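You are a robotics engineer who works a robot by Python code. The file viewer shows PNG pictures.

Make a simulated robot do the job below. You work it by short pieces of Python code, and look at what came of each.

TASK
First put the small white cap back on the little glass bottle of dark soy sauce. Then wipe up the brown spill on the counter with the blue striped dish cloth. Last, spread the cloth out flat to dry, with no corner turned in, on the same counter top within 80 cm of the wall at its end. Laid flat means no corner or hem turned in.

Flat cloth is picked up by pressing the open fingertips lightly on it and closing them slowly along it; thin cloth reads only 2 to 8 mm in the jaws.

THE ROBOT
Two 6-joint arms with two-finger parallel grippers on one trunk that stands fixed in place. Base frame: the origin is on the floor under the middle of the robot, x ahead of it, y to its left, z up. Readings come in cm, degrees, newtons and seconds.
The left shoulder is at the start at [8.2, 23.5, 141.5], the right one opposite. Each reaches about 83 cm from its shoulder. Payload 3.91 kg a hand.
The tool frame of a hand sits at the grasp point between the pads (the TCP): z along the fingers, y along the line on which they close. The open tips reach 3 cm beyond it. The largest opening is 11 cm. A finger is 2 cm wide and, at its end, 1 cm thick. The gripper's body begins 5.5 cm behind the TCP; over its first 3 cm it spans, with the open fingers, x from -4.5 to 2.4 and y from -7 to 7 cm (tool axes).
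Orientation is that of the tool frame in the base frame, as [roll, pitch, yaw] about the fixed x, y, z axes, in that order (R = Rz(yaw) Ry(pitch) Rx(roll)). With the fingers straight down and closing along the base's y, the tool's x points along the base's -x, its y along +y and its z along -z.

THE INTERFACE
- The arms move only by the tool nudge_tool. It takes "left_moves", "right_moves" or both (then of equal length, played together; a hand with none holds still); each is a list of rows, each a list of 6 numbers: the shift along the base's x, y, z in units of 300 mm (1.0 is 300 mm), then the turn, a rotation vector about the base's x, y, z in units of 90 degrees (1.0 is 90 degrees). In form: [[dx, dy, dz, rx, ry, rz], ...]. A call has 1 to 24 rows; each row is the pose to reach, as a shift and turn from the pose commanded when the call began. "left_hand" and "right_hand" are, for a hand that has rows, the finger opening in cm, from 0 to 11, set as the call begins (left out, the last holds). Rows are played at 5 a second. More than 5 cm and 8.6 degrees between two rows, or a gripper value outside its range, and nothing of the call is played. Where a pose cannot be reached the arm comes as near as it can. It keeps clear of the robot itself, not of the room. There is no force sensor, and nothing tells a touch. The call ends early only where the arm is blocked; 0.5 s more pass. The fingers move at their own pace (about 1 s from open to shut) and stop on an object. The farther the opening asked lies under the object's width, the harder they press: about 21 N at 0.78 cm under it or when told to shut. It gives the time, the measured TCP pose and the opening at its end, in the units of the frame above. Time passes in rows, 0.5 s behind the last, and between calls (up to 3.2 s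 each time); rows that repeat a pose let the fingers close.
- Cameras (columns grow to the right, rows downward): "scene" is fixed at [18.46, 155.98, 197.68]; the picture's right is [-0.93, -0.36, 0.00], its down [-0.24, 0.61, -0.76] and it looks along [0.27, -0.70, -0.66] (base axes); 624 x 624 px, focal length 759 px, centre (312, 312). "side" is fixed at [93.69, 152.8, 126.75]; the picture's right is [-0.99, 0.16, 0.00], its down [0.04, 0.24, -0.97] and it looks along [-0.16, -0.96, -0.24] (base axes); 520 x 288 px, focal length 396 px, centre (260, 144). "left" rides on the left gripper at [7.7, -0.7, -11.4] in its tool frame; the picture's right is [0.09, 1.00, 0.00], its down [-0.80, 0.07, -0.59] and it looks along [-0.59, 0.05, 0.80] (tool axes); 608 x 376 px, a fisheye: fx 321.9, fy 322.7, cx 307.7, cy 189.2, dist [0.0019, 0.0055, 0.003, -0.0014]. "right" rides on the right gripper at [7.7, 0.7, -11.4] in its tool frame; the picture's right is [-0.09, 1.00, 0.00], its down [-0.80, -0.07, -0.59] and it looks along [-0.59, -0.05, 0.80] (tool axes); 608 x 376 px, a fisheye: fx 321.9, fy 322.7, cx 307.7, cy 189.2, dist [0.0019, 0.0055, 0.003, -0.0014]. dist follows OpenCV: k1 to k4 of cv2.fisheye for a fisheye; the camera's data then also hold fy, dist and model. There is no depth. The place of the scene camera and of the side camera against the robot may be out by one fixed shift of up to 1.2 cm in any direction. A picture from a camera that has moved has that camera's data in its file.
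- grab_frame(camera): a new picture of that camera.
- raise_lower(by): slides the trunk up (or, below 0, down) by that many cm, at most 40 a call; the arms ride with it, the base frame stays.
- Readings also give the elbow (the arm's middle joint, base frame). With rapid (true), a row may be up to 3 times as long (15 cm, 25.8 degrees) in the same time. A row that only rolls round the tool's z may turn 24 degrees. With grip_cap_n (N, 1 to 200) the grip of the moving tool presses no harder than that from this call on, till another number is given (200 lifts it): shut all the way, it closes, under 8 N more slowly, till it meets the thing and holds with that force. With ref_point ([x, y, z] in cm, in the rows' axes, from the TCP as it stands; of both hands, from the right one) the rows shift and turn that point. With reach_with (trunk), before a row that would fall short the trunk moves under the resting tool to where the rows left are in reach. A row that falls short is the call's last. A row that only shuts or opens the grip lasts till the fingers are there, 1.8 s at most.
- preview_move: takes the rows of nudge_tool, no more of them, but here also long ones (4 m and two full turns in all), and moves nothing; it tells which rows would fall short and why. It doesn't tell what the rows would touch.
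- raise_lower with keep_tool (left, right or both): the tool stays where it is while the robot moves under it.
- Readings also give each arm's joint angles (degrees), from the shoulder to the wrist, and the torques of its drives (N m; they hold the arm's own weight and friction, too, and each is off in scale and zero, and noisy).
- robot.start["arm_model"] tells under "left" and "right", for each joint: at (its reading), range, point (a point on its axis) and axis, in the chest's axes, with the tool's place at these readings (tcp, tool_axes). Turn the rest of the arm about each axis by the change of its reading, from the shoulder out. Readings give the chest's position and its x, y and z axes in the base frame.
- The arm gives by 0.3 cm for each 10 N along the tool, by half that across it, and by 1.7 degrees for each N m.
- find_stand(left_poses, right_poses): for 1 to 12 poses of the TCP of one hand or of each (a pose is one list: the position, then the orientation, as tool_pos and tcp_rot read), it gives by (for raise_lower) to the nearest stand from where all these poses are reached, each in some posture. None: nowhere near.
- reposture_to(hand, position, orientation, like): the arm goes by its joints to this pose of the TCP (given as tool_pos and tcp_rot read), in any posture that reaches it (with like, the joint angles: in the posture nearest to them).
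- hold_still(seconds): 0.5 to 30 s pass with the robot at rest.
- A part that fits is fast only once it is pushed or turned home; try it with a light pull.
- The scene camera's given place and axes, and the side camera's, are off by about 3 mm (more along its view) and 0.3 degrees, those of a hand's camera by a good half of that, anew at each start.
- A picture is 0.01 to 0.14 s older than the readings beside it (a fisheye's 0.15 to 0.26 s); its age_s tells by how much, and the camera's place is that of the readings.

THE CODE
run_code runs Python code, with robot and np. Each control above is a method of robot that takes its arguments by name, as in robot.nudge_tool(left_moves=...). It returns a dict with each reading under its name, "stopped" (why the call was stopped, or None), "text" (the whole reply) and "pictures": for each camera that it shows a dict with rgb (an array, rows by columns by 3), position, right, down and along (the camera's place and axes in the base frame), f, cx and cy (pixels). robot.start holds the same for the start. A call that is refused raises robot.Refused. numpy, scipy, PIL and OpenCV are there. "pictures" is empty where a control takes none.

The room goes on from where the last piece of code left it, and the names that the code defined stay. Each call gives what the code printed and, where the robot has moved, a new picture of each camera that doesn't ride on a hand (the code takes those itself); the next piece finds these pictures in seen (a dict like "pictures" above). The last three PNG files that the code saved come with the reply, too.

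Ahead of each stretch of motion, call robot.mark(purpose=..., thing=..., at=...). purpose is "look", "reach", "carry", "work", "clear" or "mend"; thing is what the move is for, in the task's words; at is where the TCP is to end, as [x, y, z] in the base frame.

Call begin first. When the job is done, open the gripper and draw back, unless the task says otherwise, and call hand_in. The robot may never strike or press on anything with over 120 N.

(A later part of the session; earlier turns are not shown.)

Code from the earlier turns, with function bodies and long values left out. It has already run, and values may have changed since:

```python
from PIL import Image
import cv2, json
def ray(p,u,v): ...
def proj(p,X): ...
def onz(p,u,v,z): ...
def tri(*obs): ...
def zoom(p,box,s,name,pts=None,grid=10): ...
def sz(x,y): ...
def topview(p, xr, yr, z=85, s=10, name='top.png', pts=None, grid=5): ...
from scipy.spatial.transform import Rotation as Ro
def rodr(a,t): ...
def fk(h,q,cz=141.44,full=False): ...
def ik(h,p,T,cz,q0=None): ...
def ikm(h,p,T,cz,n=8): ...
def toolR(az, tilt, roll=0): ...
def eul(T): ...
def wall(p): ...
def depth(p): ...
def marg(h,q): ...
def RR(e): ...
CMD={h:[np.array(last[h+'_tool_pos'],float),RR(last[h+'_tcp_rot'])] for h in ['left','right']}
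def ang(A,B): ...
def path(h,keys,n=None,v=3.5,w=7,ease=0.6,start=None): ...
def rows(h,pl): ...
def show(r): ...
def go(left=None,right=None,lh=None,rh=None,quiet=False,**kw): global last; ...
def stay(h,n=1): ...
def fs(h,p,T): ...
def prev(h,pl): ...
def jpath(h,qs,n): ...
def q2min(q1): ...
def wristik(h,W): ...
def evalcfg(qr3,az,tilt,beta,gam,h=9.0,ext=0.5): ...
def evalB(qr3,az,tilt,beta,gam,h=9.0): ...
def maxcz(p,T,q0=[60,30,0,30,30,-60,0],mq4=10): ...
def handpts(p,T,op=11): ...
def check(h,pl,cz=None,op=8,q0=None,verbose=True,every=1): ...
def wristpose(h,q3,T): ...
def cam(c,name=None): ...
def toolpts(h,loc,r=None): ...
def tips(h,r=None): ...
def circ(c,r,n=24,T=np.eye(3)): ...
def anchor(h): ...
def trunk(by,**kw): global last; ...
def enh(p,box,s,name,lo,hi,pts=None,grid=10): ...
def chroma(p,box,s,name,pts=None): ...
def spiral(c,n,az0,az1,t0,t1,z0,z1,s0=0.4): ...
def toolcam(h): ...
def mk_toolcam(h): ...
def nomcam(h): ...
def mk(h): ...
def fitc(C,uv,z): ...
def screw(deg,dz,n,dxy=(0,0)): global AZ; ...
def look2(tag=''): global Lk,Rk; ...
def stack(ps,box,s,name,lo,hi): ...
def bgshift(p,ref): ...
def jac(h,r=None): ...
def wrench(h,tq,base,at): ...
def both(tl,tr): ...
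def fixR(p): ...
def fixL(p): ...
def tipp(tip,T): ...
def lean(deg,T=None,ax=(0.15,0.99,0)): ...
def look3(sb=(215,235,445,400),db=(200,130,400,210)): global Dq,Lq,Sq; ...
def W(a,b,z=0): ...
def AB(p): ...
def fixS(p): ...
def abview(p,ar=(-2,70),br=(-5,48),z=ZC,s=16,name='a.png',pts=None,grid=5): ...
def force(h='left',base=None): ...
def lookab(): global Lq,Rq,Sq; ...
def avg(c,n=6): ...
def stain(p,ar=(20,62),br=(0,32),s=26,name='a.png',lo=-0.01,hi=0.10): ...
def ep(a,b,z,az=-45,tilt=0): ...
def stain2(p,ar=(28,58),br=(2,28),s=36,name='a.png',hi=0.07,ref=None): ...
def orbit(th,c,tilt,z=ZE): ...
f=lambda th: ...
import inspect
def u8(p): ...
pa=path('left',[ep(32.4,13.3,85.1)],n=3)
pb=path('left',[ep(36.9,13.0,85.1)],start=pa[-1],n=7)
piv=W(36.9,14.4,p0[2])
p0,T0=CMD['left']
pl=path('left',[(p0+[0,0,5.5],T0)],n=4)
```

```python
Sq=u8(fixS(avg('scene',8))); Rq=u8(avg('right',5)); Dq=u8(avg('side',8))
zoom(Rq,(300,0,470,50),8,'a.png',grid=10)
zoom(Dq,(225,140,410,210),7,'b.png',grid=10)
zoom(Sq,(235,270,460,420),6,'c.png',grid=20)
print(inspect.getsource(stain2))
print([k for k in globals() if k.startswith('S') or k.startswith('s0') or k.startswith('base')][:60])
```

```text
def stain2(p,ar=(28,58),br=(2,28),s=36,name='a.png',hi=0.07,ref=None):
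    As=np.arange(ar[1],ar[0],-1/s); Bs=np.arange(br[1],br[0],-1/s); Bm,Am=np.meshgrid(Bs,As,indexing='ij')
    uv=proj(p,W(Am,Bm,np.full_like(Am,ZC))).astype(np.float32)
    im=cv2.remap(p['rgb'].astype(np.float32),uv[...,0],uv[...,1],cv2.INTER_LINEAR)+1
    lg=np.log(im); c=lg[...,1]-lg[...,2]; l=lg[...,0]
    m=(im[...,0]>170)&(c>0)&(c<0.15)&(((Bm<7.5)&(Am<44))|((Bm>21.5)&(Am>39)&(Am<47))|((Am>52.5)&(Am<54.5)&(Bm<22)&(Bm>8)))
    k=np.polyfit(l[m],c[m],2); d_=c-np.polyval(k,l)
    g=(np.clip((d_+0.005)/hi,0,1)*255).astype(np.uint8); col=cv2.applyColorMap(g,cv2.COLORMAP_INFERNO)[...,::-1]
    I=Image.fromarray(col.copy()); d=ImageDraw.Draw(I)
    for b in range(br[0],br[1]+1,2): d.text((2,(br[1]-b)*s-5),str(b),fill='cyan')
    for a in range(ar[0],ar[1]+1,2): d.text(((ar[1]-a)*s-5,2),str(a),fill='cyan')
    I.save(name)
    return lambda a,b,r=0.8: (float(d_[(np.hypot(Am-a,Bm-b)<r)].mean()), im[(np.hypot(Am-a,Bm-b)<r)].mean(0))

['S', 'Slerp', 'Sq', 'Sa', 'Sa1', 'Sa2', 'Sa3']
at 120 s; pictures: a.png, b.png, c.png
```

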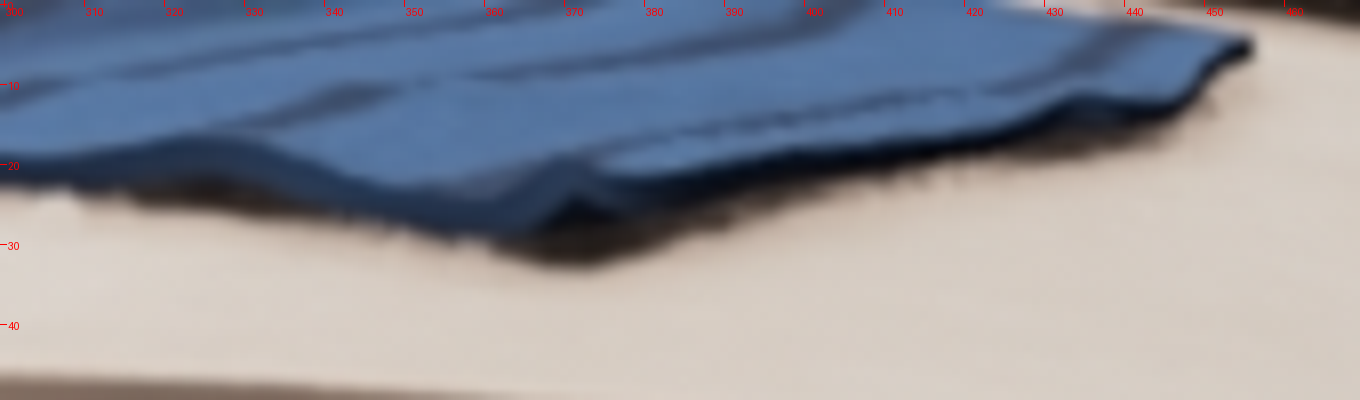

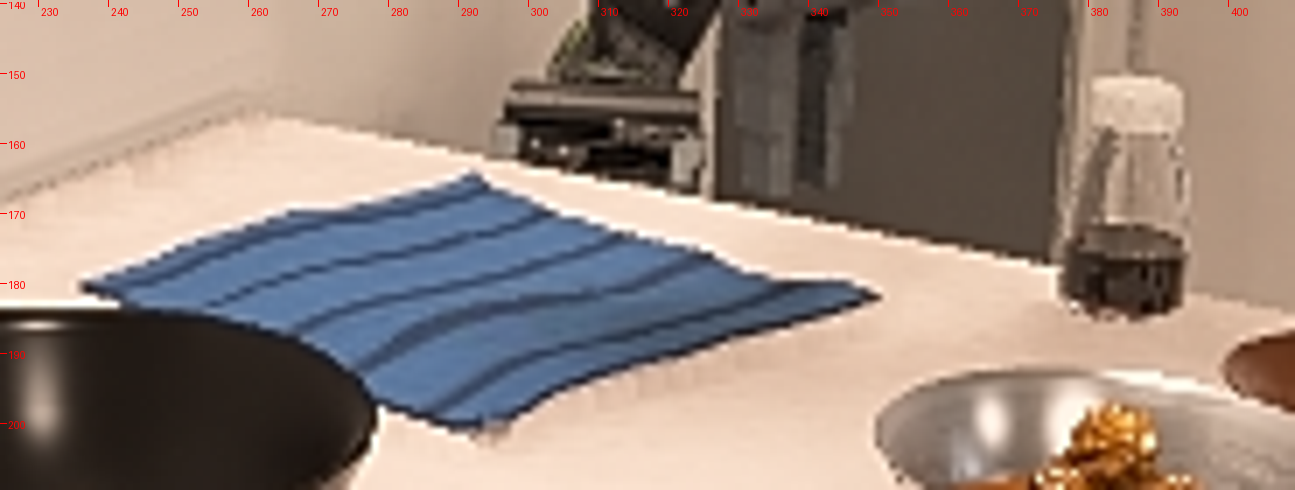

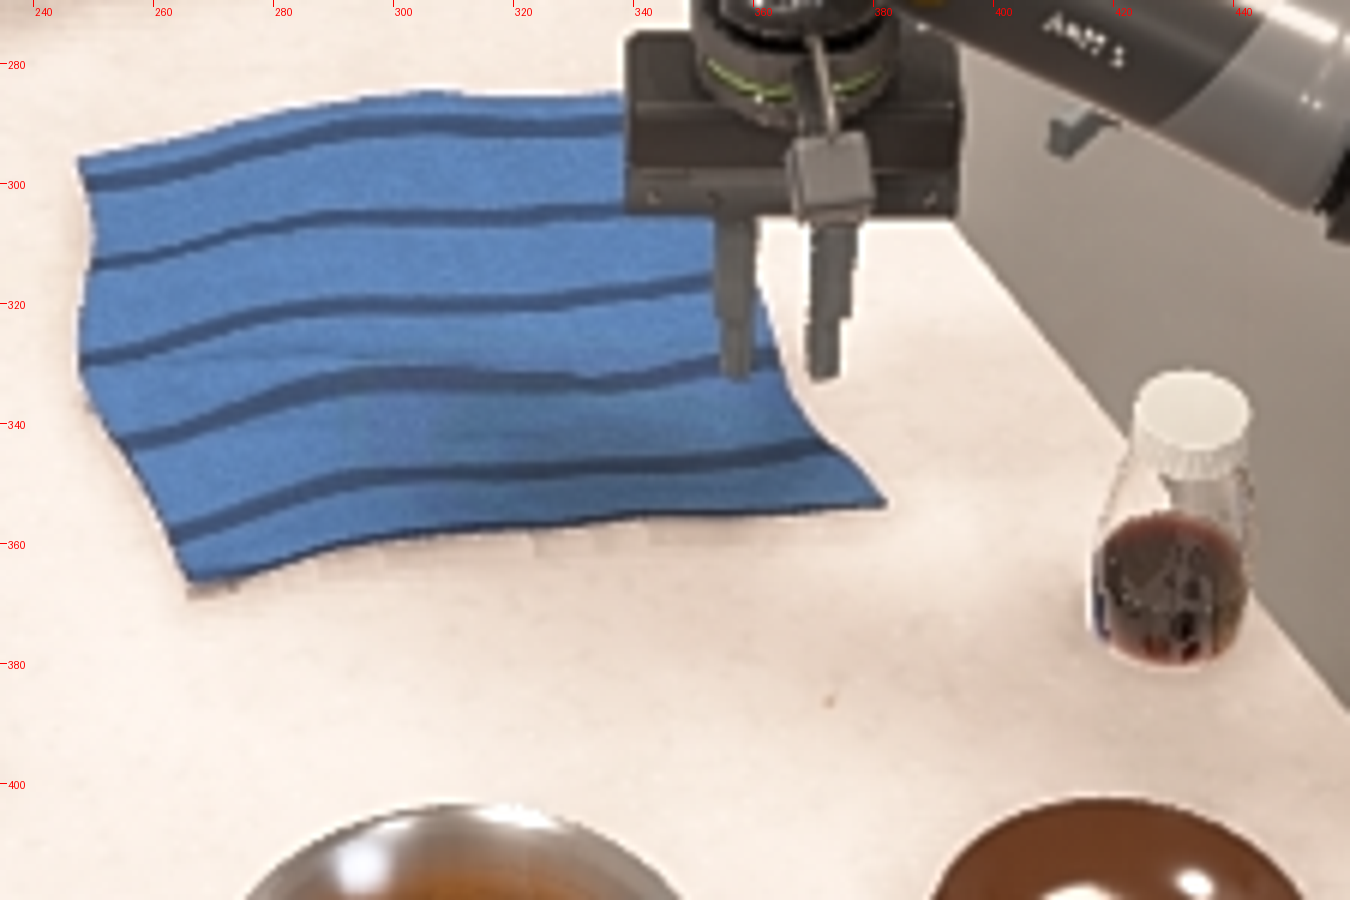

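```python
Sf=fixS(avg('scene',16))
f=stain2(Sf,name='a.png')
for q in [(48.6,16),(45,14),(43,17),(47,11),(50,13),(45,23),(53.5,16)]:
    print(q,f(*q,r=0.4),)
S0=fixS(robot.start['pictures']['scene'])
im0=abview(S0,ar=(28,58),br=(2,28),s=22,name=None); im1=abview(u8(Sf),ar=(28,58),br=(2,28),s=22,name=None)
Image.fromarray(np.hstack([im0,im1])).save('b.png')
Image.fromarray(np.hstack([robot.start['pictures']['scene']['rgb'],cam('scene')['rgb']])).save('c.png')
```

```text
(48.6, 16) (0.031400585888327795, array([227.69, 204.91, 187.56], dtype=float32))
(45, 14) (0.015815694360467304, array([233.23, 212.61, 197.54], dtype=float32))
(43, 17) (0.017500431076854176, array([229.46, 208.85, 193.75], dtype=float32))
(47, 11) (0.020885711700823154, array([231.68, 211.48, 195.51], dtype=float32))
(50, 13) (0.01667125740409497, array([230.91, 210.59, 195.51], dtype=float32))
(45, 23) (0.0019052778052034548, array([242.74, 227.17, 213.93], dtype=float32))
(53.5, 16) (-0.003530496439560757, array([247.07, 232.77, 220.36], dtype=float32))
at 120 s; pictures: a.png, b.png, c.png
```

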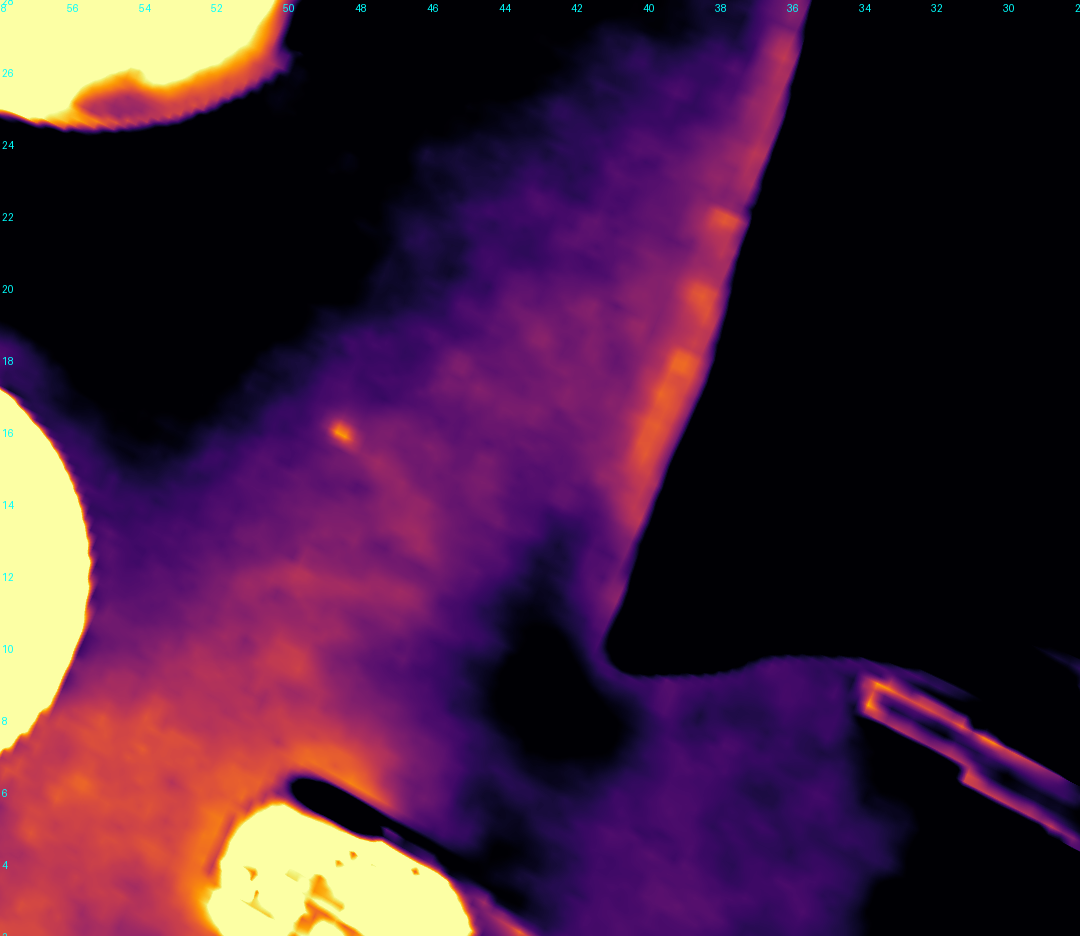

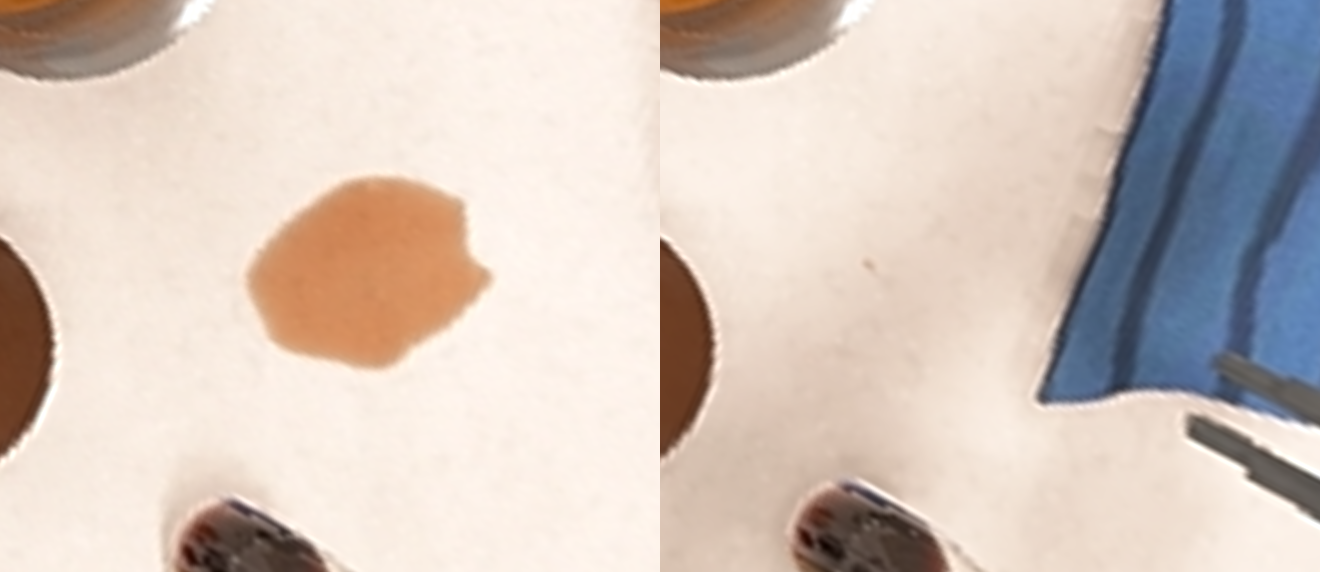

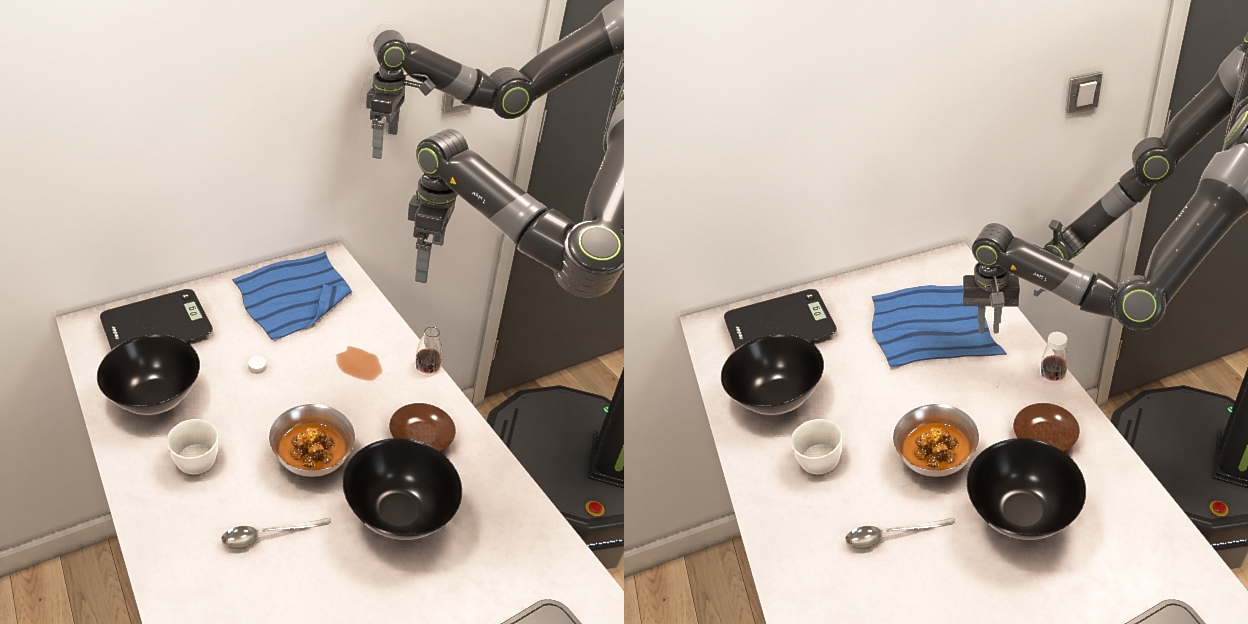

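```python
p0,T0=CMD['left']
T1=Ro.from_rotvec(np.radians(-24)*np.array([-0.3,0.954,0])).as_matrix()@T0
pl=path('left',[(p0+[0.3,-1.5,5.0],Ro.from_rotvec(np.radians(-10)*np.array([-0.3,0.954,0])).as_matrix()@T0),(np.array([51.0,35.0,105.0]),T1)],n=7)
print(T1[:,2].round(2))
check('left',pl,op=8); t=prev('left',pl); print(t)
B=np.array([36.6,44,95.0])
print(min(np.linalg.norm(handpts(p,T,8)-B,axis=1).min() for p,T in pl))
```

```text
[ 0.39  0.12 -0.91]
0 [51.7 42.1 94.4] [  21.   33.    0.   86.   33. -106.  -67.] e0.00 m9 q2m 44.7 wall hand 32.4 wrist 37.9 depth 20.0 zmin 91.3 elb [ 23.  42. 106.] step 0.8 1.5
1 [51.9 41.5 96.5] [  21.   34.    0.   91.   33. -106.  -65.] e0.00 m9 q2m 45.3 wall hand 32.1 wrist 38.0 depth 19.4 zmin 93.0 elb [ 23.  43. 107.] step 2.1 4.0
2 [51.9 40.6 98.9] [  20.   35.    0.   98.   32. -106.  -62.] e0.00 m9 q2m 45.7 wall hand 31.6 wrist 38.0 depth 18.2 zmin 95.0 elb [ 22.  43. 107.] step 2.6 5.1
3 [ 51.8  39.2 101.1] [  19.   34.    0.  104.   31. -107.  -59.] e0.00 m8 q2m 45.3 wall hand 30.9 wrist 37.8 depth 16.7 zmin 96.9 elb [ 22.  43. 106.] step 2.6 4.4
4 [ 51.5  37.4 103.1] [  19.   33.    0.  111.   28. -109.  -57.] e0.00 m6 q2m 43.7 wall hand 30.0 wrist 37.4 depth 14.9 zmin 98.6 elb [ 22.  42. 106.] step 2.7 4.4
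5 [ 51.2  35.7 104.5] [  19.   30.    0.  115.   24. -110.  -56.] e0.00 m5 q2m 41.3 wall hand 29.3 wrist 36.9 depth 13.5 zmin 99.8 elb [ 22.  41. 105.] step 2.2 3.4
6 [ 51.  35. 105.] [  19.   29.    0.  117.   22. -111.  -56.] e0.00 m4 q2m 40.1 wall hand 29.0 wrist 36.7 depth 12.9 zmin 100.2 elb [ 22.  40. 105.] step 0.9 1.3
every row is in reach
9.196269149839543
at 120 s; pictures: scene, side
```

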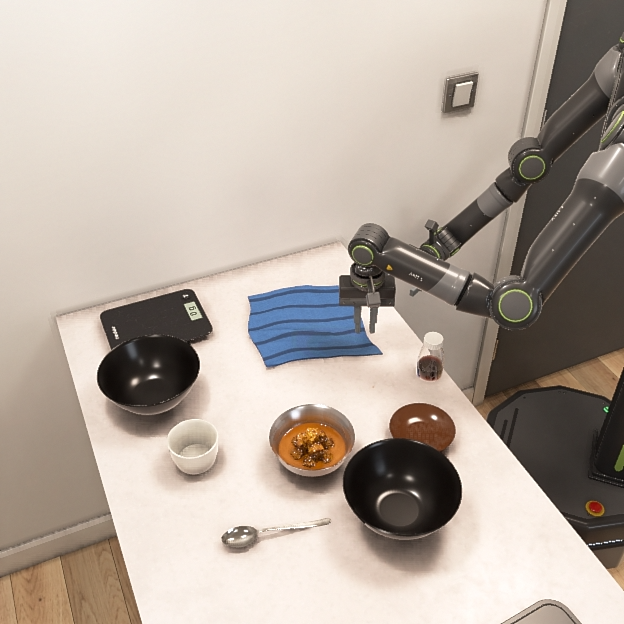

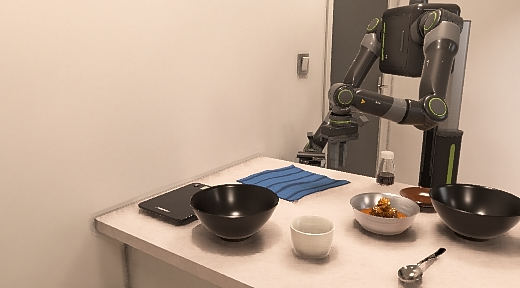

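```python
ax=np.array([-0.3,0.954,0]); Rt=lambda d: Ro.from_rotvec(np.radians(-d)*ax).as_matrix()@T0
pl=path('left',[(p0+[0.3,-1.5,5.0],Rt(13)),(np.array([51.0,35.0,105.0]),Rt(32))],n=7)
check('left',pl,op=8,every=2); t=prev('left',pl); print(t)
if 'every row is in reach' in t:
    robot.mark(purpose='clear',thing='blue striped dish cloth',at=[51.0,35.0,105.0])
    go(left=pl,lh=8.5)
    Sq=u8(fixS(avg('scene',6))); Dq=u8(avg('side',6)); Lq=cam('left')
    abview(Sq,z=85.0,name='a.png'); zoom(Dq,(225,130,410,210),7,'b.png',grid=10); zoom(Lq,(0,0,608,260),2,'c.png',grid=50)
```

```text
0 [51.7 42.1 94.3] [  21.   33.    0.   86.   33. -105.  -67.] e0.00 m10 q2m 44.6 wall hand 32.4 wrist 37.9 depth 20.0 zmin 91.2 elb [ 23.  42. 106.] step 0.7 1.8
2 [52.  40.7 98.6] [  18.   35.    0.   99.   31. -104.  -62.] e0.00 m11 q2m 45.8 wall hand 31.8 wrist 38.5 depth 18.1 zmin 94.5 elb [ 21.  43. 106.] step 2.5 6.3
4 [ 51.5  37.5 102.9] [  16.   32.    0.  114.   24. -103.  -57.] e0.00 m12 q2m 43.6 wall hand 30.4 wrist 38.3 depth 15.1 zmin 98.0 elb [ 20.  42. 105.] step 2.9 6.3
6 [ 51.  35. 105.] [  15.   28.    0.  121.   16. -104.  -57.] e0.00 m11 q2m 39.1 wall hand 29.4 wrist 37.8 depth 13.0 zmin 99.8 elb [ 20.  40. 103.] step 0.9 1.8
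every row is in reach
t 121.9 stopped: None
left [51.02, 34.91, 105.12] [148.2, 1.3, 109.6] op 8.48 err [ 0.02 -0.09  0.12] 0.2 q [14.9, 27.7, 0.0, 120.6, 16.5, -104.0, -57.5] tq [7.64, 5.03, 1.43, 4.62, 0.06, 0.61, 0.22]
right [51.5, 11.67, 82.11] [173.7, -87.8, 76.3] op 8.55 err [-0.07  0.03  0.2 ] 0.3 q [35.0, -12.7, 0.0, 7.1, 112.7, -60.4, 32.9] tq [13.43, -4.06, 0.13, 3.36, 0.55, -0.66, 0.0]
chest [0.52, 0.13, 133.03]
at 122 s; pictures: scene, side, a.png, b.png, c.png
```

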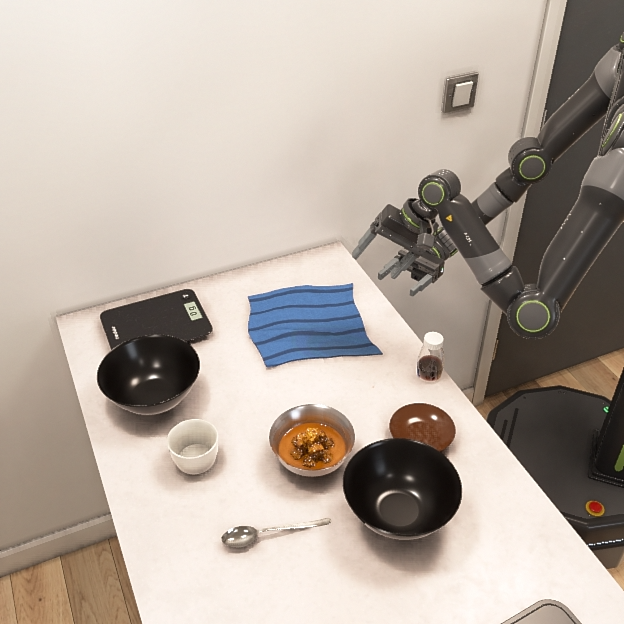

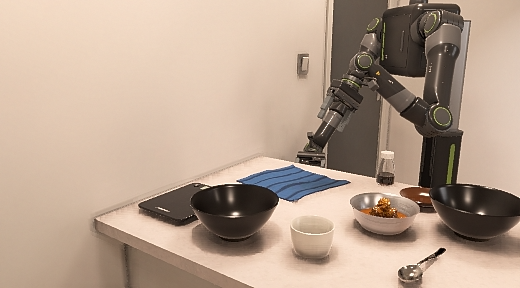

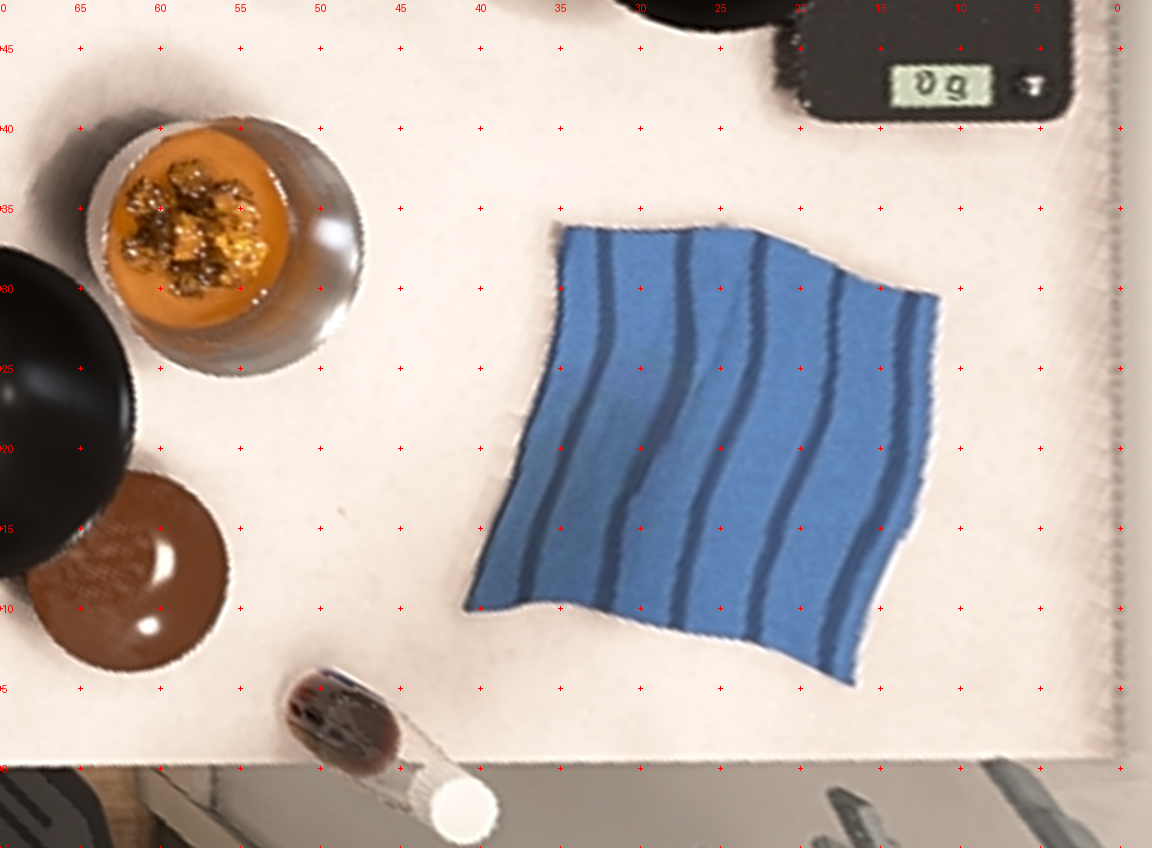

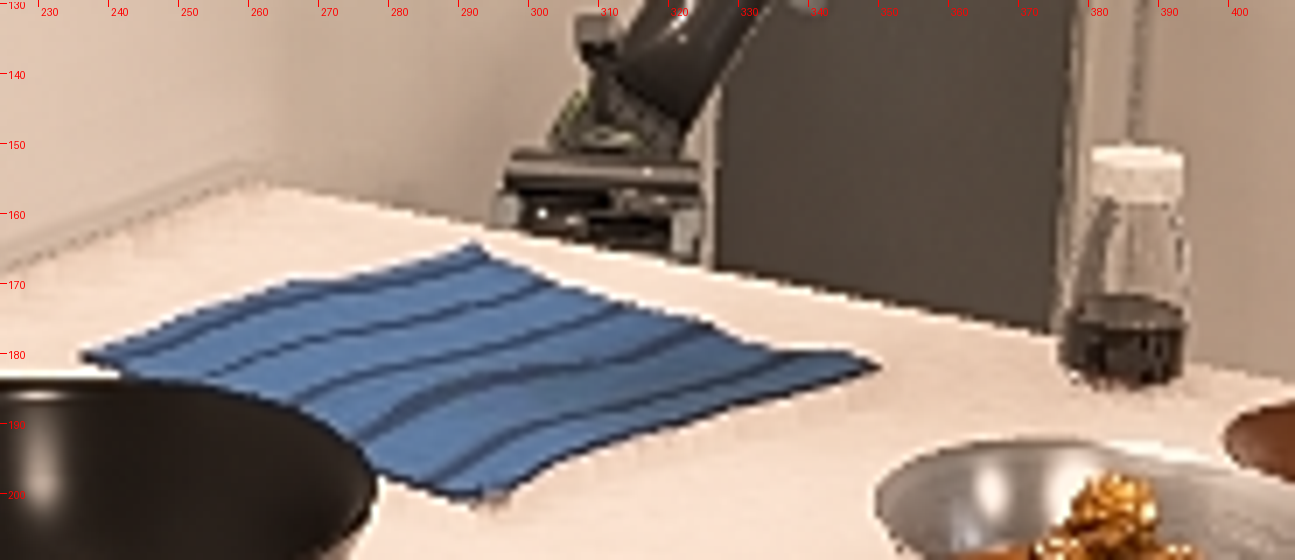

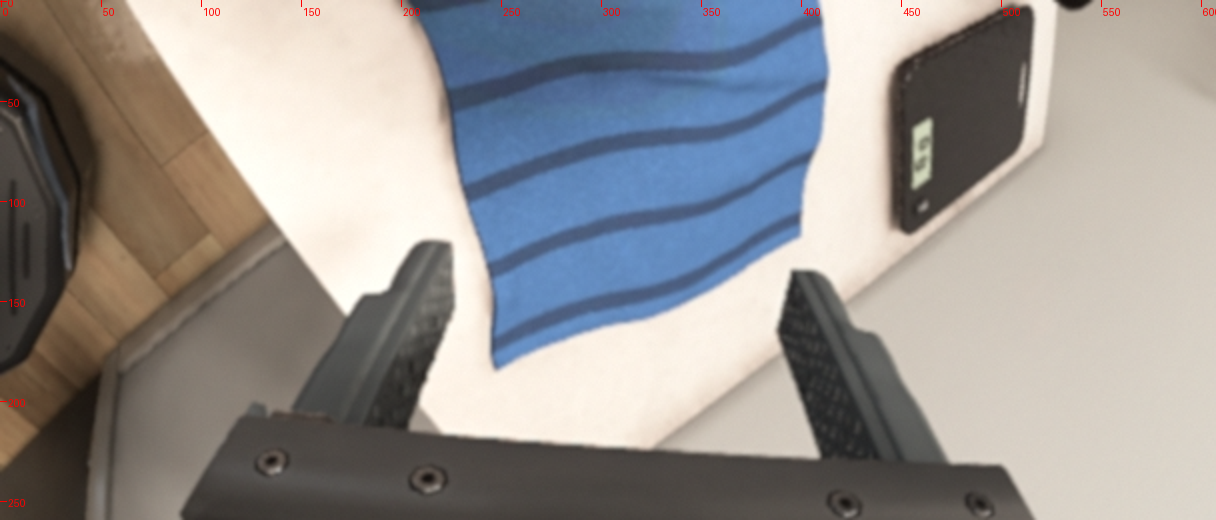

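```python
im=abview(Sq,z=85.1,name=None).astype(float)
m=((im[...,2]-im[...,0])>15).astype(np.uint8)
m=cv2.morphologyEx(m,cv2.MORPH_CLOSE,np.ones((9,9),np.uint8))
n,lab,st,_=cv2.connectedComponentsWithStats(m); k=1+np.argmax(st[1:,4]); mm=(lab==k)
ys,xs=np.nonzero(mm); a=70-xs/16; b=48-ys/16
print('area',mm.sum()/256,'a',a.min(),a.max(),'b',b.min(),b.max())
C=np.array([(16.6,5.2),(11.3,29.6),(34.8,33.8),(41,9.9)])
print([round(float(np.linalg.norm(C[i]-C[(i+1)%4])),1) for i in range(4)])
```

```text
area 593.34375 a 11.4375 40.75 b 5.3125 33.875
[25.0, 23.9, 24.7, 24.8]
at 122 s; pictures: none, as the robot has not moved
```

Request:
hand_in()

```text
Handed in.
```

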